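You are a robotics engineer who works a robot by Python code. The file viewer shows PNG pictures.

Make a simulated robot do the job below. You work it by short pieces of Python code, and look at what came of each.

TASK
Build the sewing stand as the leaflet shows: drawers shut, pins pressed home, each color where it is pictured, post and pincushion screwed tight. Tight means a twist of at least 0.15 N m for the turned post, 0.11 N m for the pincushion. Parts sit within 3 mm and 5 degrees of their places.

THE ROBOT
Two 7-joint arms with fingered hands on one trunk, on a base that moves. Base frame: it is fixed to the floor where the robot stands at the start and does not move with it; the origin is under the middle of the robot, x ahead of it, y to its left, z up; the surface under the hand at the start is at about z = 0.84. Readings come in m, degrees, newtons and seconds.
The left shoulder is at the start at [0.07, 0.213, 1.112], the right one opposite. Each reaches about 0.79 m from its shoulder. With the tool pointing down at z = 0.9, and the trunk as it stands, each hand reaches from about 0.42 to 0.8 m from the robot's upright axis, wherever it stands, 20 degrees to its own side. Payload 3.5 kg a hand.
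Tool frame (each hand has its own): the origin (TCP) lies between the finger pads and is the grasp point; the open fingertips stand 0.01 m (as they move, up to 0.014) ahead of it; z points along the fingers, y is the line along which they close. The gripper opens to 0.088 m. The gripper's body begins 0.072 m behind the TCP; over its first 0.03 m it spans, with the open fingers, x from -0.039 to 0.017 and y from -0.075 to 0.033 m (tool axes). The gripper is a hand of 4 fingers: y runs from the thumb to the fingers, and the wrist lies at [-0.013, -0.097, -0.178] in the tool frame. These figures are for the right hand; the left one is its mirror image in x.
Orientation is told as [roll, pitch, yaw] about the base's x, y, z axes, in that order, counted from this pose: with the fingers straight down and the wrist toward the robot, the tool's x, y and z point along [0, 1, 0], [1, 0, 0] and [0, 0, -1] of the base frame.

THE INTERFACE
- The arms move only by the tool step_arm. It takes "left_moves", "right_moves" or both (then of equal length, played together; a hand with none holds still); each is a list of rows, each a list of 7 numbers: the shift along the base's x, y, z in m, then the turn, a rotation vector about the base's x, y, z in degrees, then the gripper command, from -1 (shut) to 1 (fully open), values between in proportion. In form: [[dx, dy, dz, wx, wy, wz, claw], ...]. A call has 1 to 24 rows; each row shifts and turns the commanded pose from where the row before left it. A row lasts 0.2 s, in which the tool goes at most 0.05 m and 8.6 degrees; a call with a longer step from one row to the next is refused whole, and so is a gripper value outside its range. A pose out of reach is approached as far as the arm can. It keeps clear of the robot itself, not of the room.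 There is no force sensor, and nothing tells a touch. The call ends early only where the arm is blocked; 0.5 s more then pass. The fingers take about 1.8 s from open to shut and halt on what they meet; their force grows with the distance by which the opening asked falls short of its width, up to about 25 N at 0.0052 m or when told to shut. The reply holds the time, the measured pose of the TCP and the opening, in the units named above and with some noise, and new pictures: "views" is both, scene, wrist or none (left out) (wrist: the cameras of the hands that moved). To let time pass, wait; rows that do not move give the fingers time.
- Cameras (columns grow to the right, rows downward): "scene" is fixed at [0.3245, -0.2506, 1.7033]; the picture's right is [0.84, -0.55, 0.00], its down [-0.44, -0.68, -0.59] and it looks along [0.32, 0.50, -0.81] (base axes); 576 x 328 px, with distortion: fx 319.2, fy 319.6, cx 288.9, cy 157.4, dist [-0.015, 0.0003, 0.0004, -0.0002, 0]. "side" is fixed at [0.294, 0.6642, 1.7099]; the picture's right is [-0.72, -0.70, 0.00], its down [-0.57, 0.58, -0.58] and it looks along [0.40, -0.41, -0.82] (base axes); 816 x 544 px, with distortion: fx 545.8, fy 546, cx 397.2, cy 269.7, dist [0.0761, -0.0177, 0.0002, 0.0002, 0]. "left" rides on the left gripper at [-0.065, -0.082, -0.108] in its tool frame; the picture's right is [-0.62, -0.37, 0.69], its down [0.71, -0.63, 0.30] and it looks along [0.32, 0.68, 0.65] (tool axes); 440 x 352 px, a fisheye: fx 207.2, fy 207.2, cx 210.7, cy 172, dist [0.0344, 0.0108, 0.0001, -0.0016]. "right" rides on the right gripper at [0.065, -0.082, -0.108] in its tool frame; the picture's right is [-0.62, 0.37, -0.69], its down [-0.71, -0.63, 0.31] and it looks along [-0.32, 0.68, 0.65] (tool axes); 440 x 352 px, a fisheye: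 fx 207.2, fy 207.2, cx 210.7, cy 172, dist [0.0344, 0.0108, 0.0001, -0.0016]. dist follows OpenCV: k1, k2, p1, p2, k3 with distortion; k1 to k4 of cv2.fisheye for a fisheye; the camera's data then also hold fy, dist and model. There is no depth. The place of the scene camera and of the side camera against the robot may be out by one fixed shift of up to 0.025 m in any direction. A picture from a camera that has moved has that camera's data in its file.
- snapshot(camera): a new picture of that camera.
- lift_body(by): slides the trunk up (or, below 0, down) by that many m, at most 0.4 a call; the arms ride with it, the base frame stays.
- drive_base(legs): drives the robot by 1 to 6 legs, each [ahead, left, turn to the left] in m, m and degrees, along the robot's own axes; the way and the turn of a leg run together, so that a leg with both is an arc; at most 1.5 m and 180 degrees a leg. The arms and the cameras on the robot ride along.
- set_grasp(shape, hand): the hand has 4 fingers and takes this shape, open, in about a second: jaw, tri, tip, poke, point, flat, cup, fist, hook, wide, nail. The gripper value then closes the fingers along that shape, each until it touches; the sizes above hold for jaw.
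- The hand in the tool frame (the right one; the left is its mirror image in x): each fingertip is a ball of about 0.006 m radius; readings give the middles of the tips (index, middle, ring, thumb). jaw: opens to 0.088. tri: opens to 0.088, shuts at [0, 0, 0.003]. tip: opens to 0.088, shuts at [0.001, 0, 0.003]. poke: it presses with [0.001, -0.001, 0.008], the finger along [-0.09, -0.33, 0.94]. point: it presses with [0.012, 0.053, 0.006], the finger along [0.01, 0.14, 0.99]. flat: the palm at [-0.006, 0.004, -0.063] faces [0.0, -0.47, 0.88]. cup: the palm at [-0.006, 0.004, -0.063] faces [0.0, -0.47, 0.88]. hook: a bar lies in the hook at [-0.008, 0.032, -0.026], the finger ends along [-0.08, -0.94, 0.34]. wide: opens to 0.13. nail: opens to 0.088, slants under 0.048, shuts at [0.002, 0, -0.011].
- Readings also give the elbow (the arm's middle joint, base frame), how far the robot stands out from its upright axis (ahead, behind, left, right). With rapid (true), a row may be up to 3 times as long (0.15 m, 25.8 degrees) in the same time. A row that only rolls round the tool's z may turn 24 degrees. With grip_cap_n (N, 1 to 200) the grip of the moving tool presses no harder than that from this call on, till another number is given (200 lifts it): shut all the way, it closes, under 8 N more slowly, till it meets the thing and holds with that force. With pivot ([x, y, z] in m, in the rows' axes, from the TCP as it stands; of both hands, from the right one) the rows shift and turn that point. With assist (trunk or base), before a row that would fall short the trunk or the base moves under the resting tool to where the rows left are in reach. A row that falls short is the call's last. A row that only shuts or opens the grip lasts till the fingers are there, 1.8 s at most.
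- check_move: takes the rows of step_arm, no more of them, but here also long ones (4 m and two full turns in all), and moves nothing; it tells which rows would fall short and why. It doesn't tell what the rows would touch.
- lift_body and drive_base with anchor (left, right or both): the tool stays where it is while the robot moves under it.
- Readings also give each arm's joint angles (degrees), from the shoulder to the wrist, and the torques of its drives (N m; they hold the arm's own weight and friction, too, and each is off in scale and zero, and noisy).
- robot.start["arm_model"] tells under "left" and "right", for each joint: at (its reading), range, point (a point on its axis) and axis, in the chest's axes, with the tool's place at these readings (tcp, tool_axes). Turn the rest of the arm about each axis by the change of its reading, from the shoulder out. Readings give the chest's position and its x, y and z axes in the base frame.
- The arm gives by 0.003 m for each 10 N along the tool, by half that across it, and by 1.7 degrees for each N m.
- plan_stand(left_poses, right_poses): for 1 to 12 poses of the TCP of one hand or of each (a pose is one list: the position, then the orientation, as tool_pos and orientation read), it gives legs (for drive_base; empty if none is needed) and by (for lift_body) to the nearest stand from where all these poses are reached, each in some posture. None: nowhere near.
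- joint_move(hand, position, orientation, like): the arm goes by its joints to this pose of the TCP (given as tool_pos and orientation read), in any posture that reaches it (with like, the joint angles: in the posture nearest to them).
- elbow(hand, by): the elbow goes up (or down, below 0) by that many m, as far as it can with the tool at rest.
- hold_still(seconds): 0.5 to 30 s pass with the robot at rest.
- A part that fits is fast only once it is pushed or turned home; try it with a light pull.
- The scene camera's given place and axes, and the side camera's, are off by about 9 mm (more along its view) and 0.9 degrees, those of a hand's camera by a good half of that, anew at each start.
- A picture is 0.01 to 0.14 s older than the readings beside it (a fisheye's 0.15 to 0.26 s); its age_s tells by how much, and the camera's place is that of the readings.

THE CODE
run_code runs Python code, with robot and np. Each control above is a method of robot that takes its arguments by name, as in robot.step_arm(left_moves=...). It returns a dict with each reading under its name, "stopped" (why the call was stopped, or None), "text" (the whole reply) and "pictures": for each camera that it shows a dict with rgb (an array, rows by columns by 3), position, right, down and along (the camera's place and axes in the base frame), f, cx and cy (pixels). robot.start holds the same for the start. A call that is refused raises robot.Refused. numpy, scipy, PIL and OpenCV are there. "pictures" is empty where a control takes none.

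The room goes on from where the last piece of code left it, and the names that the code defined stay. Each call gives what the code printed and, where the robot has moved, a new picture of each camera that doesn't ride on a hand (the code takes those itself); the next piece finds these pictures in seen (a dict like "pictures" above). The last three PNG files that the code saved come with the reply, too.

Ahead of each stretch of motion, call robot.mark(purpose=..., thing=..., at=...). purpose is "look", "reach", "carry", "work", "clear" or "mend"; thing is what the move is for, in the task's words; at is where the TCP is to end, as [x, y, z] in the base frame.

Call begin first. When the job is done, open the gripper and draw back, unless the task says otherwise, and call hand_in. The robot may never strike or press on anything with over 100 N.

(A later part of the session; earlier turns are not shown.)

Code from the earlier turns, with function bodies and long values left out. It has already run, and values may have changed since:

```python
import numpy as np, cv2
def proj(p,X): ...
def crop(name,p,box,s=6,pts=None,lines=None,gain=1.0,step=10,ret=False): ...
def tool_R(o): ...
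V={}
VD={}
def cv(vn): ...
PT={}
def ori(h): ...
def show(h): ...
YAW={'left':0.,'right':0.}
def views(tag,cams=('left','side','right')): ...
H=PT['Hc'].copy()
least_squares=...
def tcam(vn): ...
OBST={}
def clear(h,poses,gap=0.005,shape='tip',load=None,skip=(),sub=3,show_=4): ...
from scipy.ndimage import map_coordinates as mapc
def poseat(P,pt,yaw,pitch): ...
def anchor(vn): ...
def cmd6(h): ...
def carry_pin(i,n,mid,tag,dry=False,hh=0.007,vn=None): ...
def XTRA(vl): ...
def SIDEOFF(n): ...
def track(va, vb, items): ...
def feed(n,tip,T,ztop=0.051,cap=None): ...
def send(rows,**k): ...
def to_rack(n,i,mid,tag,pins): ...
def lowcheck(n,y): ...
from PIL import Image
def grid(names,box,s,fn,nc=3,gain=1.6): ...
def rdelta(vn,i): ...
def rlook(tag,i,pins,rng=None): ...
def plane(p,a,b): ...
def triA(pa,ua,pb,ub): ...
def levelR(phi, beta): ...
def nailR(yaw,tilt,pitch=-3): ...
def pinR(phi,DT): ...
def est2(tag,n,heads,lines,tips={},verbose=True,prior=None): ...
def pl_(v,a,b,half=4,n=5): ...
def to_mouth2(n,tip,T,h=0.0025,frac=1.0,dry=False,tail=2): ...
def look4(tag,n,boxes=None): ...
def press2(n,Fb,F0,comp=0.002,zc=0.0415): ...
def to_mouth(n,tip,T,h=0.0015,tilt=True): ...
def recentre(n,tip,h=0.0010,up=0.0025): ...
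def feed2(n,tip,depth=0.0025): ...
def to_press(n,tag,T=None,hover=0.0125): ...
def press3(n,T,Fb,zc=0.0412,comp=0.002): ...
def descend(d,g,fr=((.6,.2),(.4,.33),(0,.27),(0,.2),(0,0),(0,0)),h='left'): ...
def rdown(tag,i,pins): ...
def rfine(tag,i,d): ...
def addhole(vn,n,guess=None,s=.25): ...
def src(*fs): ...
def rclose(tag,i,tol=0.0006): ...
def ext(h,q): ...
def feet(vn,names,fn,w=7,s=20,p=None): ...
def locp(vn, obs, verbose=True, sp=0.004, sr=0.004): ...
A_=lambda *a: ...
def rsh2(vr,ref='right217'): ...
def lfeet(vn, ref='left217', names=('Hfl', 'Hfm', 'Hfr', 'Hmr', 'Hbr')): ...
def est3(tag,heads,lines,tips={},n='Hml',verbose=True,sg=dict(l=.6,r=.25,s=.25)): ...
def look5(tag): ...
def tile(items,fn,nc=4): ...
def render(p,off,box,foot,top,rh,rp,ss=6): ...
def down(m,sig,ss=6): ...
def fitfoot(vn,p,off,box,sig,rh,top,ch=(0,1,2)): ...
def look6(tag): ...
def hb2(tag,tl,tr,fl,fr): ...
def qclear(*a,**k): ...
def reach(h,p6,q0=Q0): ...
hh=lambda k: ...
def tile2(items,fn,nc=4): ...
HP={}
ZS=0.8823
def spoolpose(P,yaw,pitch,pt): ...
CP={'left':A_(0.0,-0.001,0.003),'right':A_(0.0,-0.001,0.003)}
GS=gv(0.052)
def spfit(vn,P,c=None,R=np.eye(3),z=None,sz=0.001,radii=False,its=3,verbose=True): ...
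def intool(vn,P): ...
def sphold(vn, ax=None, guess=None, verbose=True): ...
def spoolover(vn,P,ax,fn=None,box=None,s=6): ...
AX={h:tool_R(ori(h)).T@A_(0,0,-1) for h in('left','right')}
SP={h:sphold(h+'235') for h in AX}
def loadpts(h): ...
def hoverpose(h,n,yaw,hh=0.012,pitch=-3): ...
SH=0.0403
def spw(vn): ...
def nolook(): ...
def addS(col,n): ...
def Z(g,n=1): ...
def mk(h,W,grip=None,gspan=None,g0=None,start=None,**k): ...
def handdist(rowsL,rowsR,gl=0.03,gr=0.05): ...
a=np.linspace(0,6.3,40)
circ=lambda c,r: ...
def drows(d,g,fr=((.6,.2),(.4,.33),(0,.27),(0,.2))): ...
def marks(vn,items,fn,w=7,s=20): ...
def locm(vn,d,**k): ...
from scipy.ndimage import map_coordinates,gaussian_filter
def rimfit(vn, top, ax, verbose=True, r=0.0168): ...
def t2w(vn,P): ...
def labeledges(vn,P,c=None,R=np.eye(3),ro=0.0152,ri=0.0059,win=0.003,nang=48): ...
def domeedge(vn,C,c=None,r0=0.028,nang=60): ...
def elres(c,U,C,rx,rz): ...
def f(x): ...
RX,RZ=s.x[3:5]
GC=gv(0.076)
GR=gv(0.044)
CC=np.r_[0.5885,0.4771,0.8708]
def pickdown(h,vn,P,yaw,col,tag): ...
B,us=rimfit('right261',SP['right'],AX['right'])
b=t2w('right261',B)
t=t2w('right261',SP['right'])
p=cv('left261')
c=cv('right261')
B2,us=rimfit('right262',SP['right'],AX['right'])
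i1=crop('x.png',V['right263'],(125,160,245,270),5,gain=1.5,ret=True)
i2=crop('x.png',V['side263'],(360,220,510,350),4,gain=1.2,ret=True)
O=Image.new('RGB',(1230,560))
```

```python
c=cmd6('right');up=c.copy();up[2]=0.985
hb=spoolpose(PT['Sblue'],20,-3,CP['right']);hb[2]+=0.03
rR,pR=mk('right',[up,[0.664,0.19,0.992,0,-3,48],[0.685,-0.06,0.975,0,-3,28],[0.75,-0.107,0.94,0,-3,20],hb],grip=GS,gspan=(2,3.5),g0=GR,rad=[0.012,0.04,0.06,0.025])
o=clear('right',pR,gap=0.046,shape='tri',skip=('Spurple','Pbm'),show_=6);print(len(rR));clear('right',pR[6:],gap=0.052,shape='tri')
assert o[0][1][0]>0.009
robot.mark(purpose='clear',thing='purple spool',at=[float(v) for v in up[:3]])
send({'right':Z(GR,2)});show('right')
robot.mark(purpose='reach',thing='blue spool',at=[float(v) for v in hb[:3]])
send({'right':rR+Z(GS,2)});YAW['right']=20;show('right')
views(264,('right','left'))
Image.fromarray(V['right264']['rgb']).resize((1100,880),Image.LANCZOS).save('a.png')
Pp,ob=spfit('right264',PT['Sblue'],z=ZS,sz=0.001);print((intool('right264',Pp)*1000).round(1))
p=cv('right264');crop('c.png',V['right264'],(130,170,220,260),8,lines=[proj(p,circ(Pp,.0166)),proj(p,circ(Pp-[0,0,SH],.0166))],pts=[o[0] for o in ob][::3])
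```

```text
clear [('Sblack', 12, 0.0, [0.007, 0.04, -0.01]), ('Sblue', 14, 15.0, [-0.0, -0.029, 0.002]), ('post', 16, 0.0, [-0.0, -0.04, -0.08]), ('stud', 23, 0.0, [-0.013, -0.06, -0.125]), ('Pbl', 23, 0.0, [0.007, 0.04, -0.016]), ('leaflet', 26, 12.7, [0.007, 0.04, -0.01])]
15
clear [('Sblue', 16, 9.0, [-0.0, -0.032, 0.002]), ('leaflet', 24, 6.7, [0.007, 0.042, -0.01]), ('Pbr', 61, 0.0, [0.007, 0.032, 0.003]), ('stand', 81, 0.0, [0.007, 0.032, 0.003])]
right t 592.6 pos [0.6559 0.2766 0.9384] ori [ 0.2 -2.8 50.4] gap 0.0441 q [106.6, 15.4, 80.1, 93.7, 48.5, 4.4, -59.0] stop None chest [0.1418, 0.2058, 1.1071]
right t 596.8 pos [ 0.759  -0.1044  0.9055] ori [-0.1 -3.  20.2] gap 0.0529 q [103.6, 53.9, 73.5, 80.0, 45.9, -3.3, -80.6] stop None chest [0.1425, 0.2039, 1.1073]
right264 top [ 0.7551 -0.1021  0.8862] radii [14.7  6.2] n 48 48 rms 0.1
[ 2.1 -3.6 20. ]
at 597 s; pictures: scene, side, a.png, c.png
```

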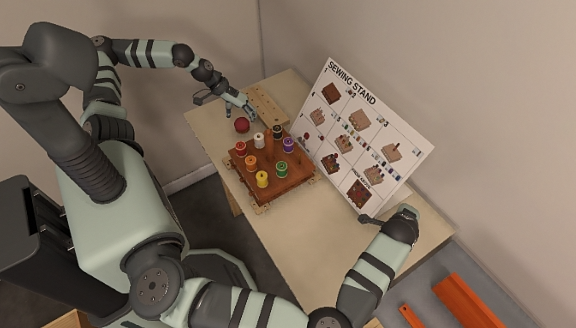

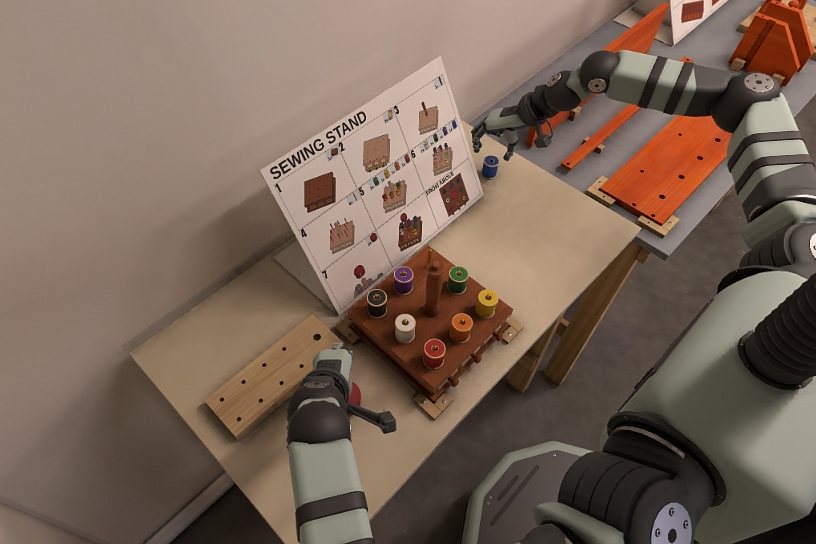

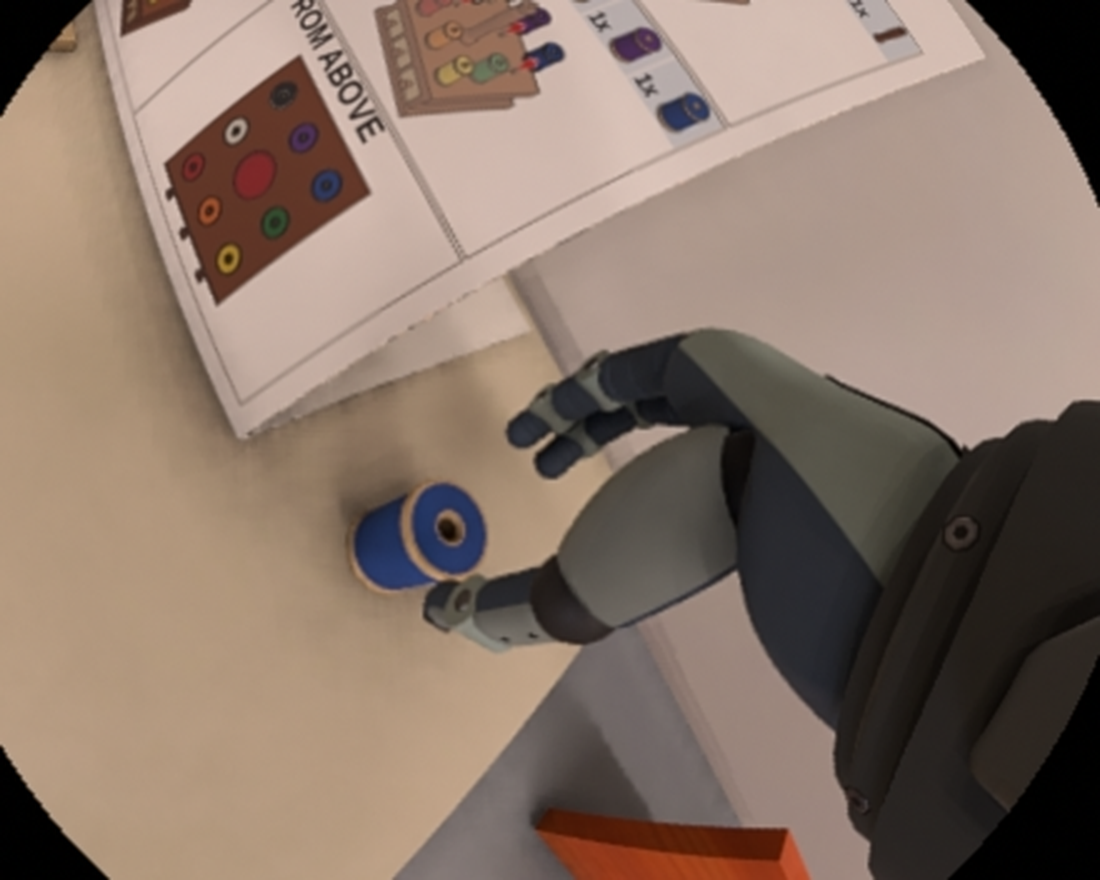

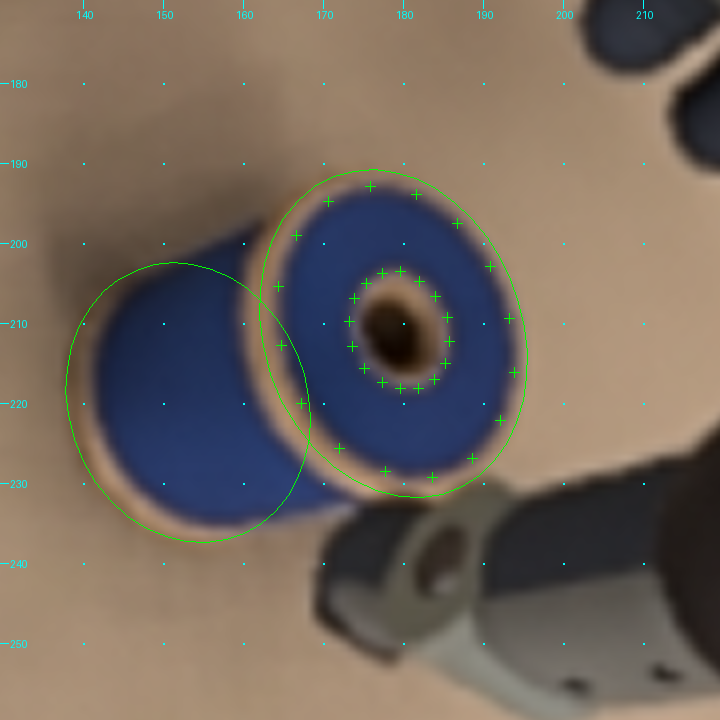

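```python
c=cv('right264');w=Pp-c['position'];Pq=c['position']+w*(0.8842-c['position'][2])/w[2];print(Pq)
if pickdown('right','right264',Pq,20,'blue',265):
    OBST.pop('Sblue')
    c=cmd6('right');upR=c.copy();upR[2]=0.93;upR[0]-=0.006
    hR=hoverpose('right','Hbr',40)
    rR,pR=mk('right',[upR,[0.68,-0.07,0.985,0,-3,26],[0.66,0.14,1.005,0,-3,40],hR],rad=[0.03,0.06,0.04])
    clear('right',pR,gap=0.03,shape='tri',load=loadpts('right'),show_=6)
    print(len(rR),robot.check_move(right_moves=rR+[[0,0,-0.032,0,0,0,-1]]*2)['text'][:100])
```

```text
[ 0.7567 -0.1025  0.8842]
[ -0.7   1.  -29.1]
right t 598.1 pos [ 0.7576 -0.105   0.8776] ori [-0.1 -3.  20.1] gap 0.0529 q [100.4, 53.9, 72.2, 80.2, 41.8, -2.1, -80.9] stop None chest [0.1425, 0.2039, 1.1073]
right265 top [ 0.7531 -0.1028  0.8866] radii [14.7   5.88] n 48 48 rms 0.12
in tool [ 1.6 -4.  -8.7]
right t 600.1 pos [ 0.7577 -0.105   0.8778] ori [-0.1 -3.  20.1] gap 0.0267 q [100.5, 53.9, 72.2, 80.2, 41.8, -2.1, -80.9] stop None chest [0.1426, 0.2039, 1.1073]
right266 top in tool [ 0.3 -0.9 -5.8] radii [14.71  6.1 ] n 46 48 tips res [1.9 0.1 0.4]
clear [('Pbr', 12, 12.3, [0.009, 0.006, 0.031]), ('leaflet', 28, 2.3, [0.007, 0.035, -0.016]), ('Sgreen', 39, 13.0, [0.009, -0.012, 0.031]), ('Spurple', 40, 13.0, [0.009, 0.006, 0.031]), ('Pmr', 48, 13.0, [0.009, -0.012, 0.031]), ('Pbm', 48, 13.0, [0.009, 0.006, 0.031])]
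13 every row is in reach
right fingertips at the last pose, as now bent (base frame): [[0.664, 0.226, 0
at 600 s; pictures: scene, side, c.png
```

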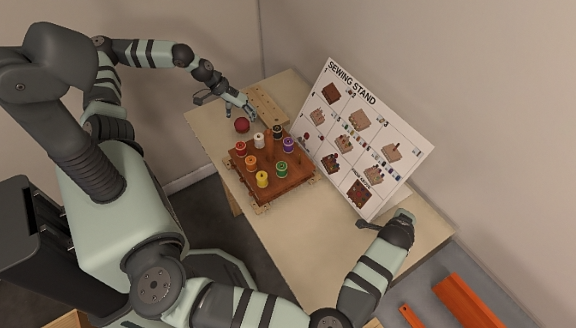

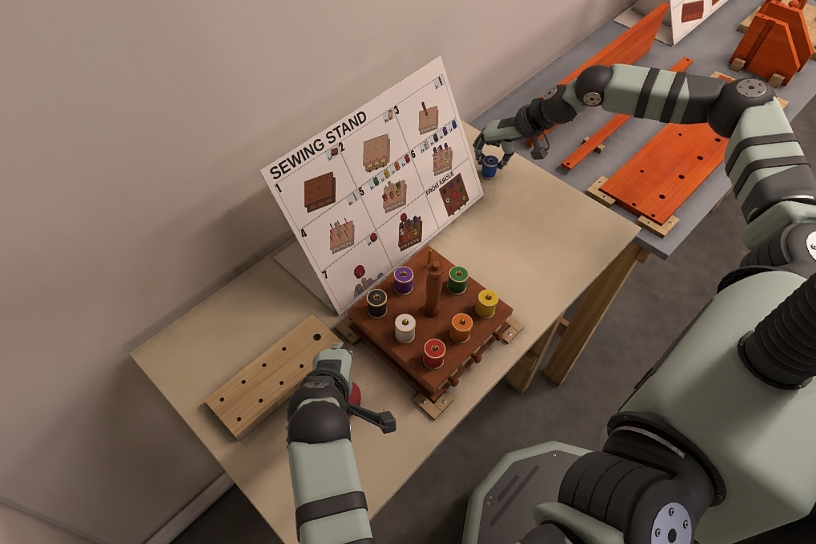

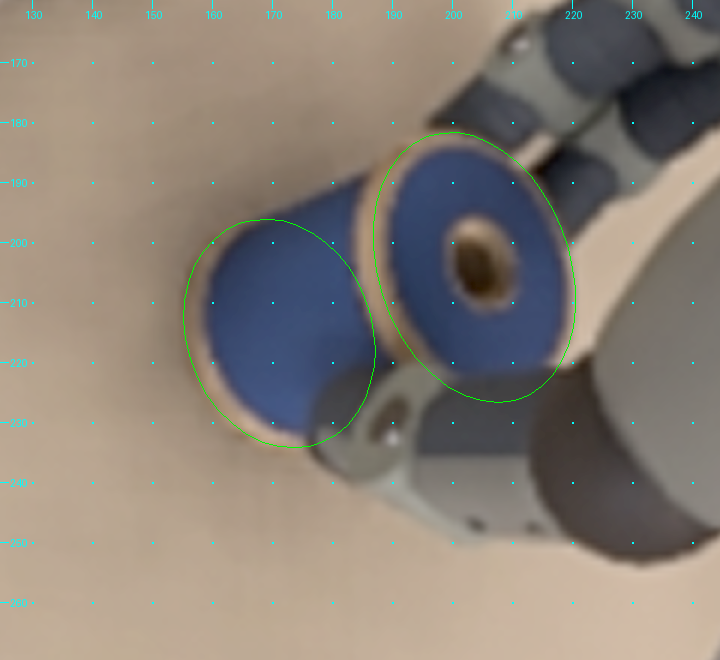

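```python
VD['left264']=VD['left255'];p=cv('left264');U=domeedge('left264',CC)
s=least_squares(lambda x:np.r_[elres(p,U,x[:3],x[3],RZ)/0.0004,(x[2]-CC[2])/0.001,(x[3]-RX)/0.0005],np.r_[CC,RX],x_scale=.001,loss='soft_l1');C1=s.x[:3];print(C1.round(4),(intool('left264',C1)*1000).round(1))
anchor('left264');g=poseat(np.r_[C1[:2],C1[2]-0.0145],A_(0,-0.001,0.002),-45,-3);d=g[:3]-cmd6('left')[:3];print((d*1000).round(1))
rL=drows(d,GC,((.4,.1),(.4,.22),(.2,.26),(0,.22),(0,.13),(0,.07)))
robot.mark(purpose='carry',thing='blue spool to its pin, while the left hand reaches the pincushion',at=[float(v) for v in hR[:3]])
send({'right':rR+Z(-1,2),'left':Z(GC,len(rR)-len(rL))+rL+Z(GC,2)});YAW['right']=40;show('right');show('left')
views(267)
i1=Image.fromarray(V['right267']['rgb']).resize((660,528),Image.LANCZOS);i2=crop('x.png',V['left267'],(150,150,315,282),4,gain=1.4,ret=True)
O=Image.new('RGB',(1320,528));O.paste(i1,(0,0));O.paste(i2,(660,0));O.save('b.png')
marks('right267',['Hbr','^Hbm','^Hbl','^Hml','^Hmr','^Hfr','Cbr','Cfr'],'a.png')
sp=sphold('right267',guess=SP['right']);B,us=rimfit('right267',SP['right'],AX['right'])
crop('c.png',V['right267'],(125,160,245,270),7,gain=1.5,pts=us,lines=[proj(tcam('right267'),SP['right']+AX['right']*z+0.0166*np.c_[np.cos(a),np.sin(a),0*a]) for z in (0,SH)])
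```

```text
[0.5872 0.4774 0.8714] [ 1.4 -2.7 36.2]
[  0.9   0.9 -48.7]
right t 604.0 pos [0.6535 0.2065 0.9987] ori [ 0.1 -2.7 39.8] gap 0.0274 q [114.3, 25.4, 83.7, 102.1, 58.2, 3.2, -48.9] stop None chest [0.1438, 0.2068, 1.11]
left t 604.0 pos [0.5915 0.4798 0.8572] ori [ -0.2  -2.8 -44.8] gap 0.0758 q [126.4, 75.5, 41.5, 117.2, 34.8, -5.4, -93.9] stop None chest [0.1438, 0.2068, 1.11]
right267 top in tool [ 0.7 -1.3 -6.2] radii [14.81  6.1 ] n 46 48 tips res [-0.2  0.9 -0.2]
right267 bottom shift [ 0.1 -0.4 -0. ] n 25 med 0.21
at 604 s; pictures: scene, side, b.png, a.png, c.png
```

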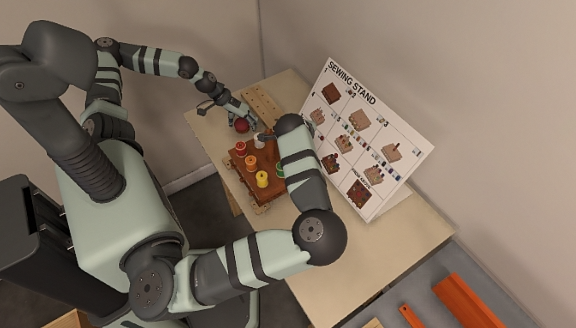

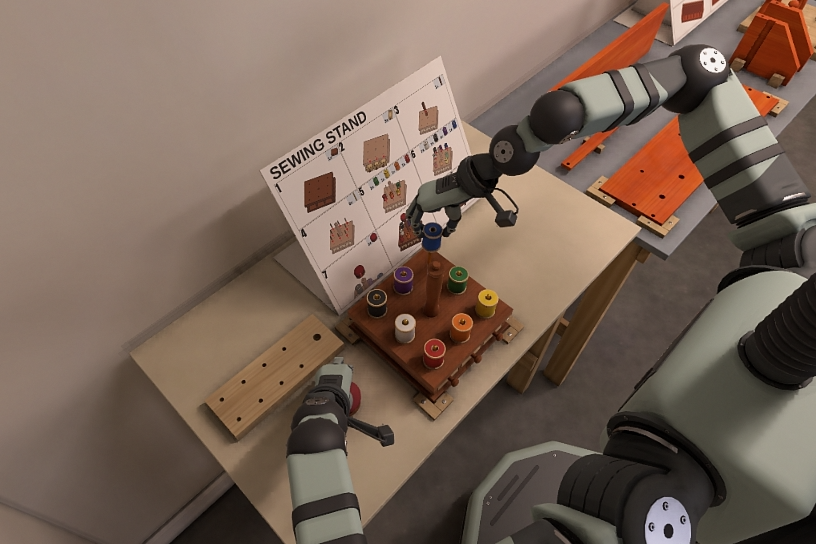

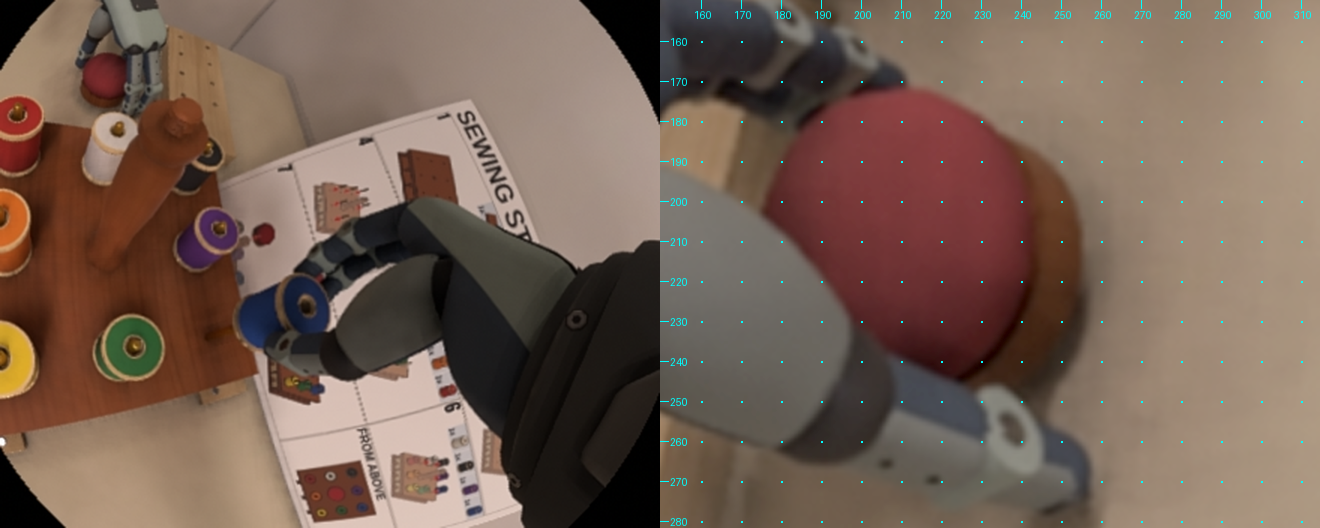

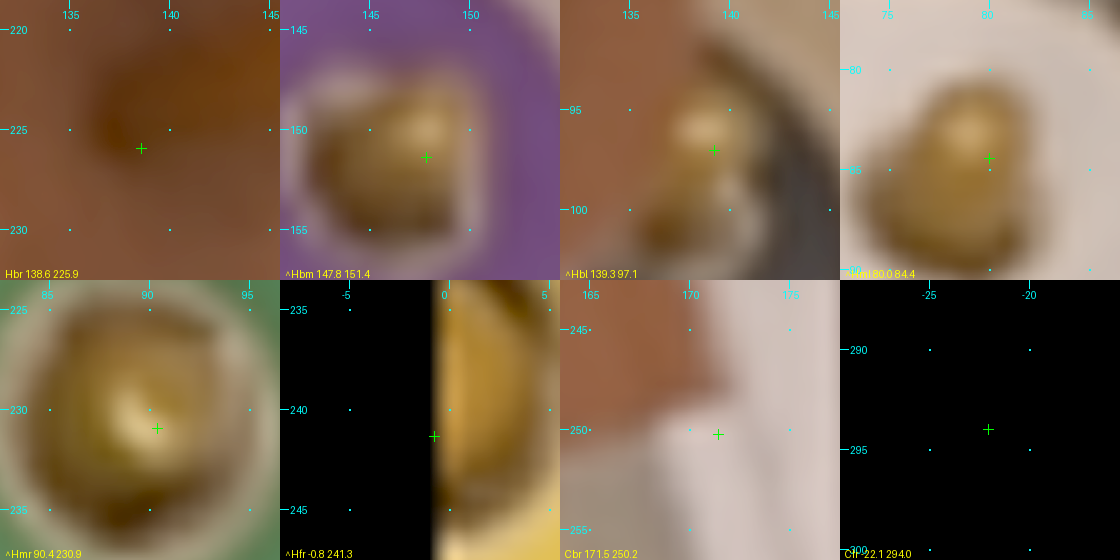

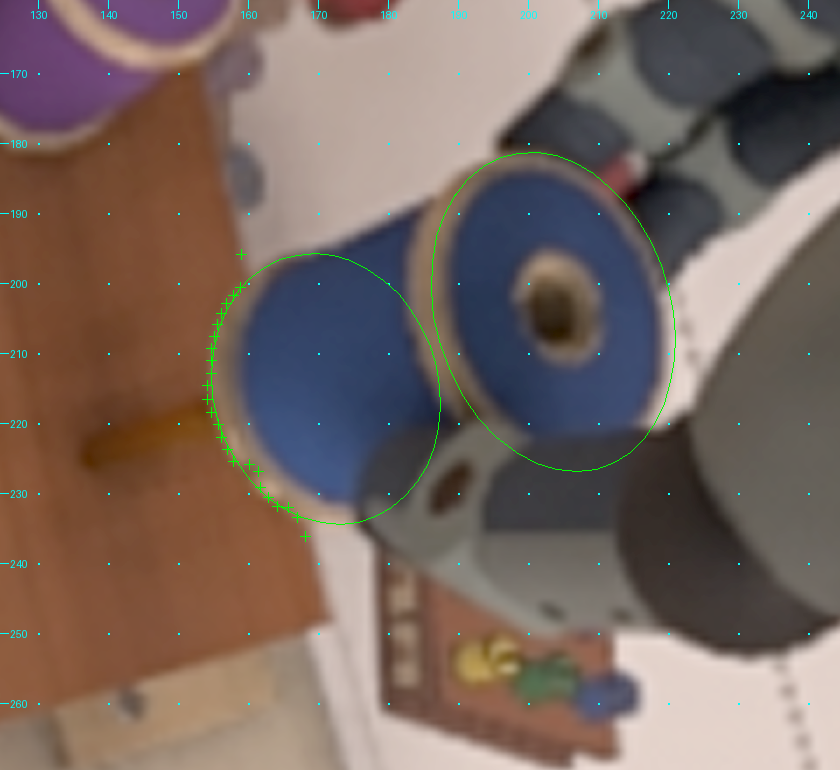

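```python
locm('right267',{'Hbr':(138.2,224.2),'^Hbm':(148.0,149.6),'^Hbl':(139.4,95.8),'^Hml':(79.4,82.6),'^Hmr':(90.4,229.6),'Cbr':(172.2,248.3)})
b=t2w('right267',B);print('bottom-head',((b-HP['Hbr'])*1000).round(1))
VD['left267']=VD['left255'];p=cv('left267');U=domeedge('left267',C1);print(len(U))
s=least_squares(lambda x:np.r_[elres(p,U,x[:3],x[3],RZ)/0.0004,(x[2]-C1[2])/0.001,(x[3]-RX)/0.0003],np.r_[C1,RX],x_scale=.001,loss='soft_l1');C2=s.x[:3];print(C2.round(4),(intool('left267',C2)*1000).round(1),(intool('left267',C1)*1000).round(1))
def domeoutline(c,C,R=np.eye(3)):
    S=A_(RX,RX,RZ);o=(R.T@(c['position']-C))/S;d=np.linalg.norm(o);n=o/d;e1=np.cross(n,[0,0,1.]);e1/=np.linalg.norm(e1);e2=np.cross(n,e1)
    X=n/d+np.sqrt(1-1/d**2)*(np.outer(np.cos(a),e1)+np.outer(np.sin(a),e2));return proj(c,C+(X*S)@R.T)
crop('b.png',V['left267'],(160,160,275,280),8,gain=1.7,pts=U,lines=[domeoutline(p,C1)]+[proj(p,circ(np.r_[C1[:2],C1[2]-0.0711+z-0.8],r)) for z,r in((0.849,0.026),(0.863,0.0265))])
print((V['left267']['tips']*1000).round(1))
```

```text
right267 [-0.1  1.3  0.2] [-0.2   0.    0.14] res [[0.5, 0.1], [-0.2, -0.1], [-0.2, -0.5], [0.5, 0.1], [-0.0, -0.7], [-0.5, 0.4]] vis-read [-1.2  0.9  0.5]
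bottom-head [-0.4 -1.8 14.5]
10
[0.5864 0.4772 0.8711] [ -1.9  -1.8 -13. ] [ -1.2  -1.3 -13.3]
[[ -7.1  43.6   3. ]
 [  6.7  43.2   2.7]
 [ 21.1  -6.  -45.9]
 [  0.2 -44.7   2.9]]
at 604 s; pictures: b.png
```

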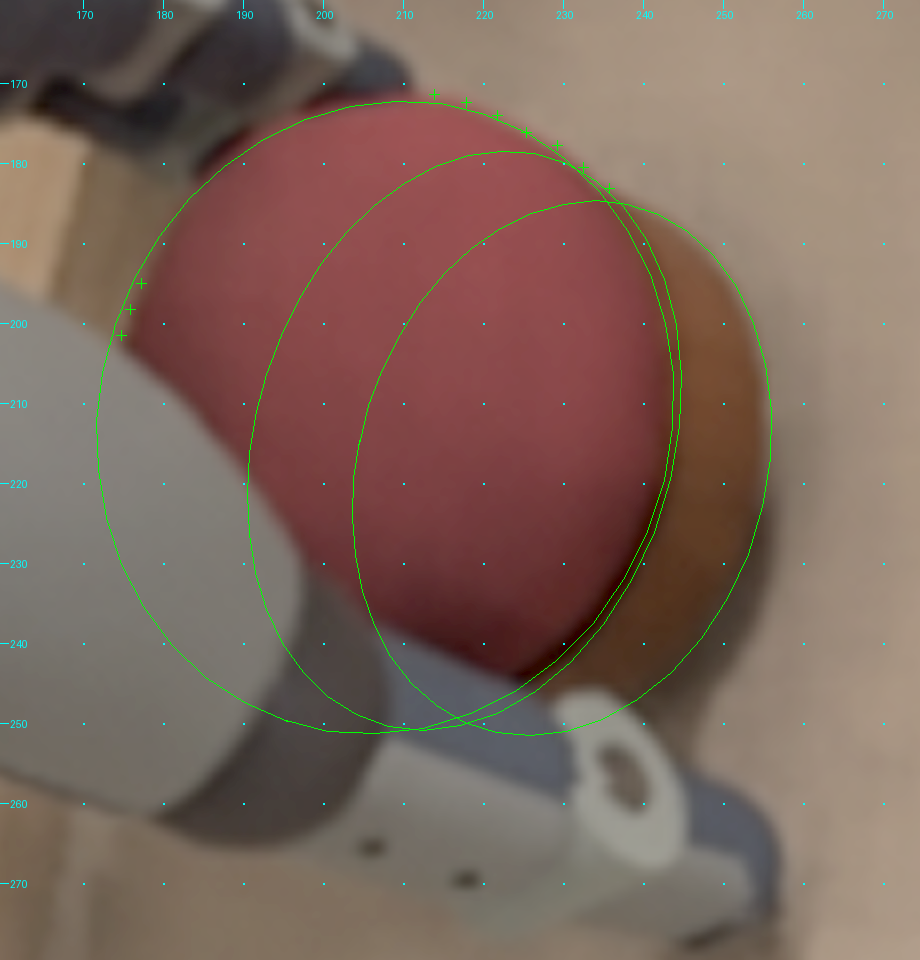

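```python
anchor('right267')
robot.mark(purpose='carry',thing='blue spool onto its pin, while the left hand grips the pincushion',at=[0.654,0.2083,0.937])
rR=[[0.0003,0.0012,-0.004,0,0,0,-1],[0.0001,0.0006,-0.005,0,0,0,-1]]+[[0,0,-z,0,0,0,-1] for z in(0.006,0.005,0.005)]
send({'right':rR+Z(-1,3),'left':Z(-1,8)},grip_cap_n=5);show('right');show('left')
views(268)
sp=sphold('right268',guess=SP['right']);B2,us=rimfit('right268',SP['right'],AX['right'])
crop('a.png',V['right268'],(125,160,245,270),6,gain=1.5,pts=us)
VD['left268']=VD['left255'];p=cv('left268')
crop('b.png',V['left268'],(160,160,275,280),8,gain=1.7,lines=[domeoutline(p,C1)]+[proj(p,circ(np.r_[C1[:2],C1[2]-0.0711+z-0.8],r)) for z,r in((0.849,0.026),(0.863,0.0265))])
print((V['left268']['tips']*1000).round(1))
```

```text
right t 606.0 pos [0.6552 0.2088 0.9726] ori [ 0.1 -2.7 39.8] gap 0.0274 q [111.7, 25.1, 81.8, 102.9, 55.7, 6.3, -49.4] stop None chest [0.1438, 0.2068, 1.11]
left t 606.0 pos [0.5914 0.4798 0.857 ] ori [ -0.2  -2.7 -44.8] gap 0.0461 q [126.4, 75.5, 41.5, 117.2, 34.8, -5.4, -93.9] stop None chest [0.1438, 0.2068, 1.11]
right268 top in tool [ 0.9 -1.5 -6.5] radii [14.78  6.06] n 46 48 tips res [-0.1  0.5 -0.4]
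right268 bottom shift [ 0.2 -0.4 -0. ] n 31 med 0.23
[[ -6.4  27.    3.8]
 [  6.7  26.6   2.2]
 [ 21.2  -6.8 -48.3]
 [  0.1 -32.    2.6]]
at 606 s; pictures: scene, side, a.png, b.png
```

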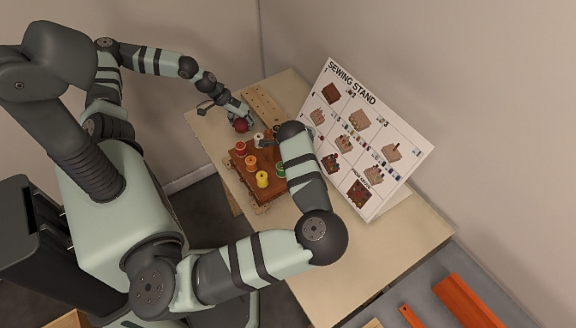

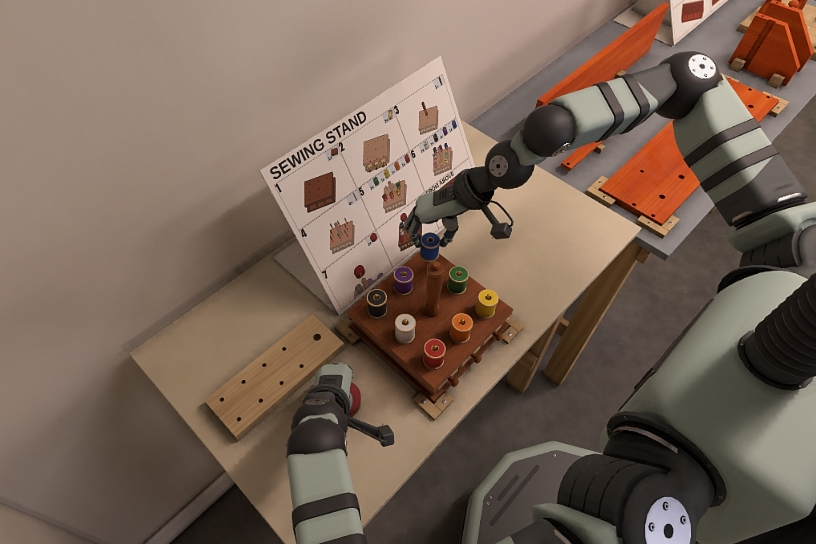

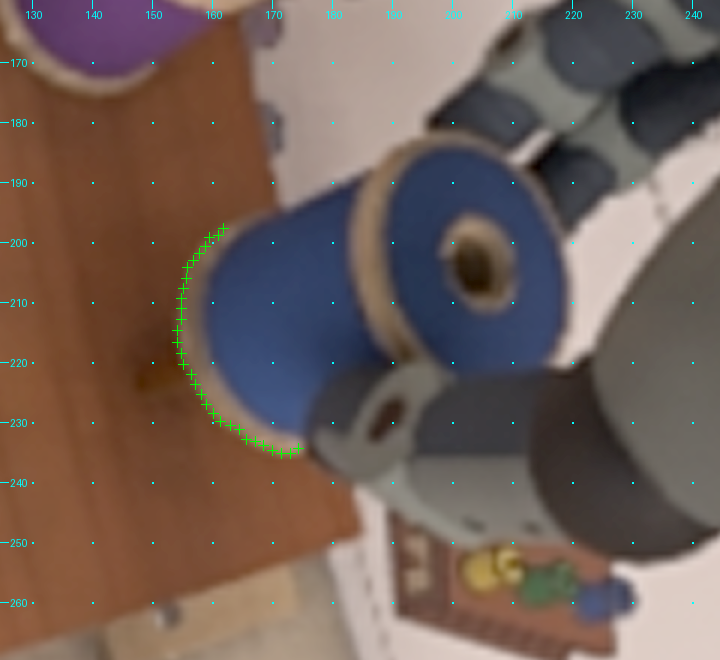

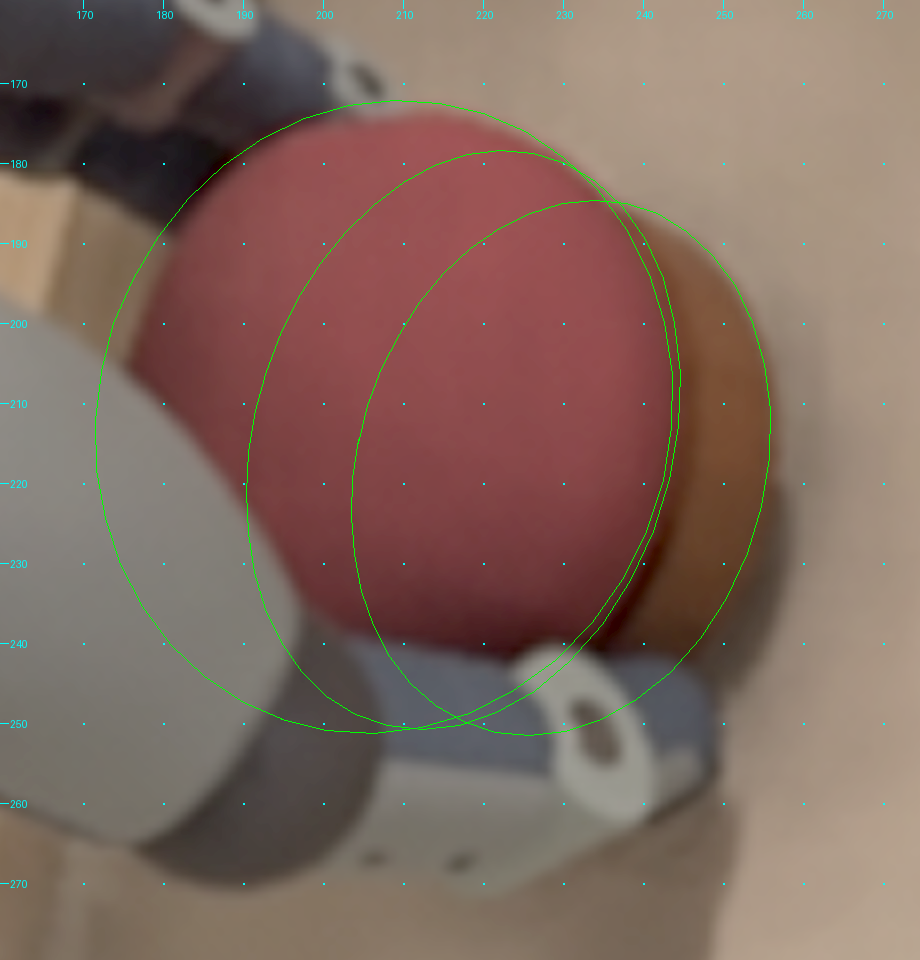

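```python
robot.mark(purpose='carry',thing='blue spool down its pin',at=[0.6545,0.2083,0.936])
send({'right':[[-0.0005,-0.0003,-0.008,0,0,0,-1]]+[[0,0,-z,0,0,0,-1] for z in (0.0105,0.009,0.006,0.0038)]+Z(-1,2)});show('right')
views(269)
sp=sphold('right269',guess=SP['right'])
crop('a.png',V['right269'],(125,160,245,270),6,gain=1.5)
def dome2(vn,C,c,nang=90):
    # outline of the red dome by its hue against anything
    im=V[vn]['rgb'].astype(float);w=C-c['position'];w/=np.linalg.norm(w);e1=np.cross(w,[0,0,1.]);e1/=np.linalg.norm(e1);e2=np.cross(w,e1);out=[]
    for an in np.arange(nang)*2*np.pi/nang:
        rs=np.arange(0.016,0.036,0.0001);uv=proj(c,C+np.outer(rs,np.cos(an)*e1+np.sin(an)*e2))
        s=np.stack([mapc(im[...,k],[uv[:,1],uv[:,0]],order=1,mode='nearest') for k in range(3)],-1);f=s[:,0]-s[:,1]+0.6*(s[:,2]-s[:,1]);f0=f[:10].mean()
        if f0<35 or s[0,0]<1.9*s[0,1]: continue
        g=-np.gradient(gaussian_filter(f,4));i=g.argmax()
        if 15<i<len(rs)-15 and f[i-14]-f[i+14]>22 : out.append(uv[i])
    return np.array(out)
tc=tcam('left269');CT=A_(-0.001,-0.0023,-0.0132);U=dome2('left269',CT,tc)
crop('b.png',V['left269'],(160,160,275,280),8,gain=1.7,pts=U,lines=[domeoutline(tc,CT)])
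```

```text
right t 607.9 pos [0.6537 0.2103 0.9373] ori [ 0.1 -2.7 39.8] gap 0.0278 q [107.1, 25.5, 80.1, 104.3, 52.9, 11.3, -51.0] stop None chest [0.1416, 0.2064, 1.1098]
right269 top in tool [ 0.8 -1.  -6.9] radii [14.67  6.07] n 43 41 tips res [-3.   0.9 -0.7]
at 608 s; pictures: scene, side, a.png, b.png
```

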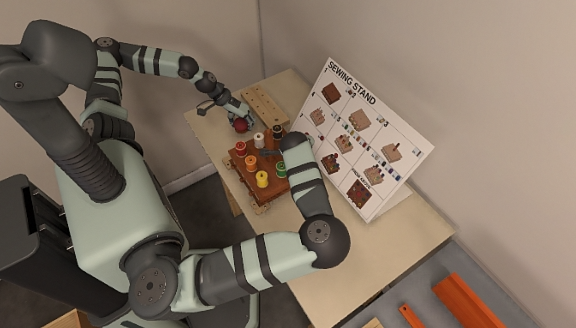

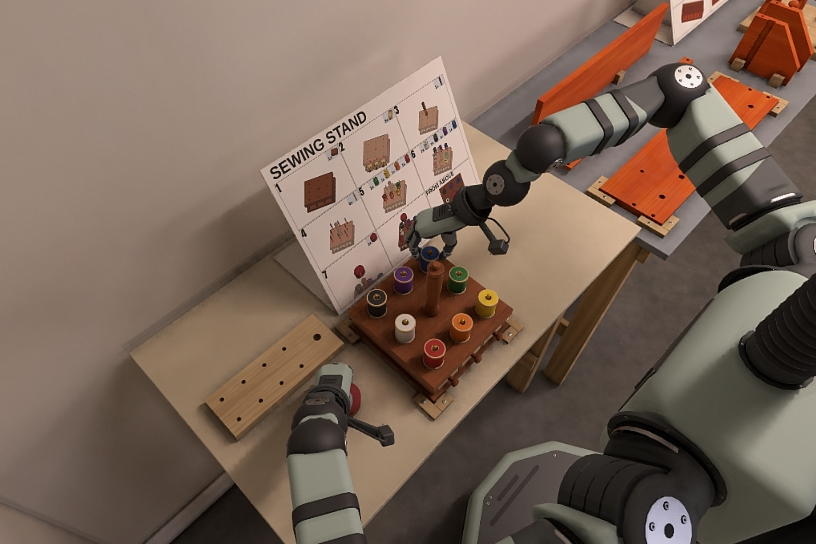

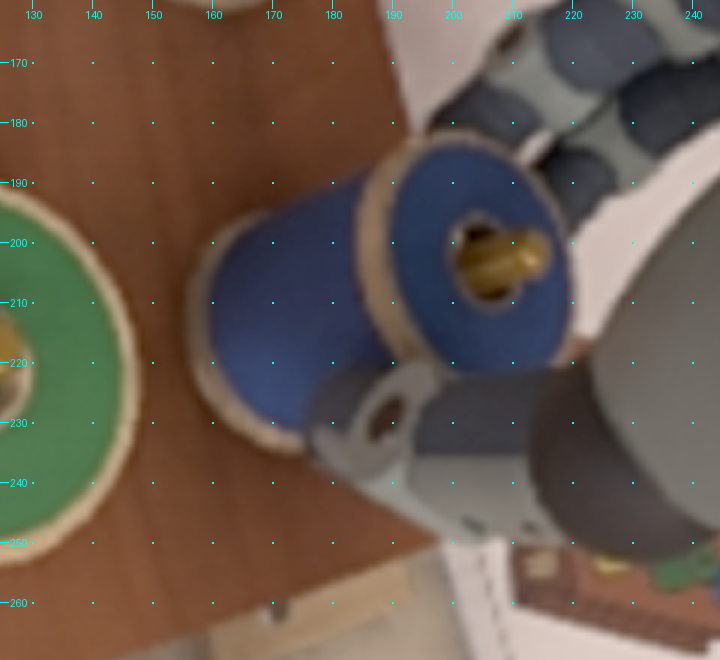

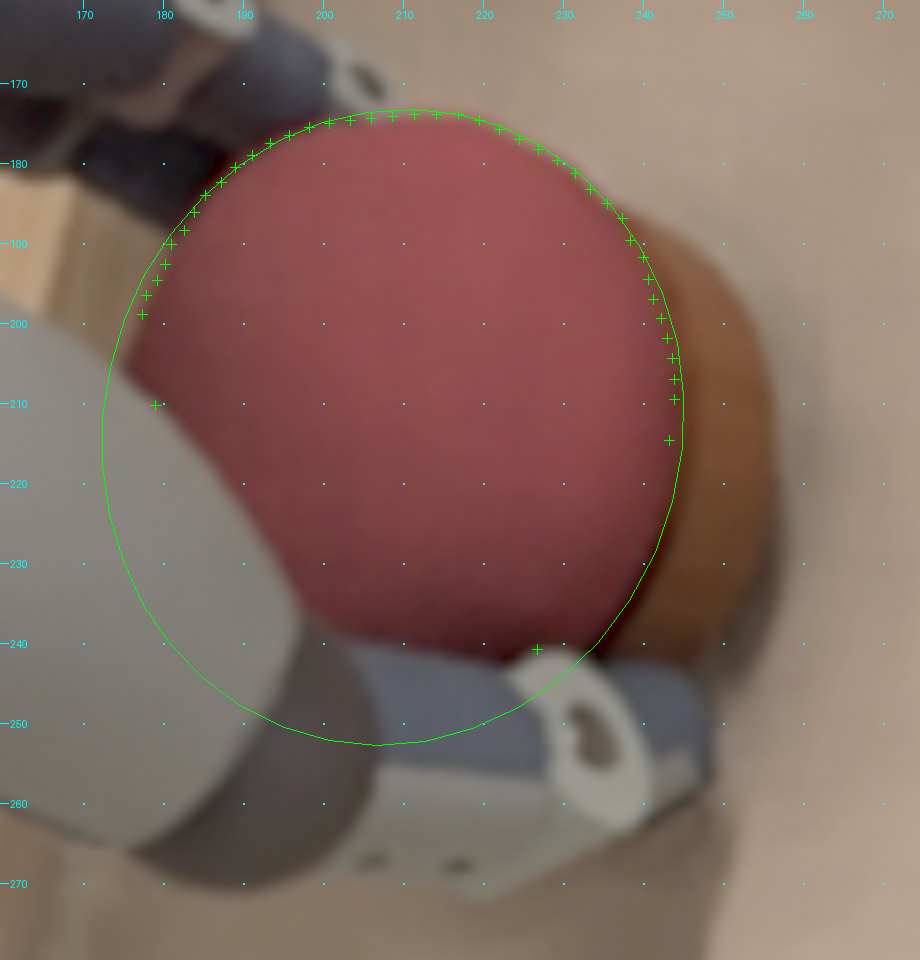

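```python
vs=['left236','right242','left252','left255','left264','left267','right255','right261']
E={vn:dome2(vn,CC,cv(vn)) for vn in vs};print({k:len(v) for k,v in E.items()})
def f(x):
    r=[]
    for i,vn in enumerate(vs):
        off=x[5+3*i:8+3*i]
        if len(E[vn]): r.append(elres(cv(vn),E[vn],x[:3]+off,x[3],x[4])/(0.0004*np.linalg.norm(cv(vn)['position']-CC)/0.17))
        r.append(off/0.001)
    return np.concatenate(r)
s=least_squares(f,np.r_[CC,RX,RZ,np.zeros(3*len(vs))],x_scale=.001,loss='cauchy');print(s.x[:5].round(4),(s.x[5:].reshape(-1,3)*1000).round(1).tolist(),np.median(np.abs(s.fun)))
CCn=s.x[:3];RX,RZ=s.x[3:5];print('before closing, in tool',(intool('left267',CCn+s.x[20:23])*1000).round(1))
def cushold(vn,guess=None,zp=None):
    tc=tcam(vn);g=CT if guess is None else guess;U=dome2(vn,g,tc);T=V[vn]['tips'][[0,1,3]]
    def f(x):
        rt=np.linalg.norm((T-x[:3])[:,:2],axis=1)
        return np.r_[elres(tc,U,x[:3],RX,RZ)/0.0004,(rt-x[3])/0.0006,(x[3]-0.0298)/0.001]
    s=least_squares(f,np.r_[g,0.0298],x_scale=.001,loss='cauchy');print(vn,'dome centre in tool',(s.x*1000).round(1),'n',len(U),'med',np.median(np.abs(s.fun)).round(2),'tips',s.fun[-4:-1].round(1));return s.x[:3],U
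cushold('left268');CT,U=cushold('left269')
AX['left']=tool_R(ori('left')).T@A_(0,0,-1);print(AX['left'])
crop('b.png',V['left269'],(160,160,275,280),8,gain=1.7,pts=U,lines=[domeoutline(tc,CT)]+[proj(tc,CT+AX['left']*z+r*np.c_[np.cos(a),np.sin(a),0*a]) for z,r in((0.026,0.024),(0.008,0.024))])
```

```text
{'left236': 43, 'right242': 43, 'left252': 55, 'left255': 86, 'left264': 73, 'left267': 35, 'right255': 37, 'right261': 63}
[0.5876 0.4767 0.8719 0.0267 0.0216] [[-2.0, -0.1, 0.7], [-1.8, 0.1, -1.1], [0.1, -0.0, 0.4], [0.2, 0.4, 0.7], [-1.0, 0.4, 0.4], [3.5, -1.9, -3.8], [0.3, -0.3, -0.6], [1.2, -0.0, -0.6]] 0.4052668086647704
before closing, in tool [-0.3  3.1 -9.8]
left268 dome centre in tool [ 0.   1.7 -9.4 26. ] n 42 med 0.54 tips [ 0.1 -0.4 12.8]
left269 dome centre in tool [ -0.3   0.4 -10.7  27.5] n 42 med 0.55 tips [ 0.2 -0.7  9.3]
[ 0.0035 -0.0488  0.9988]
at 608 s; pictures: b.png
```

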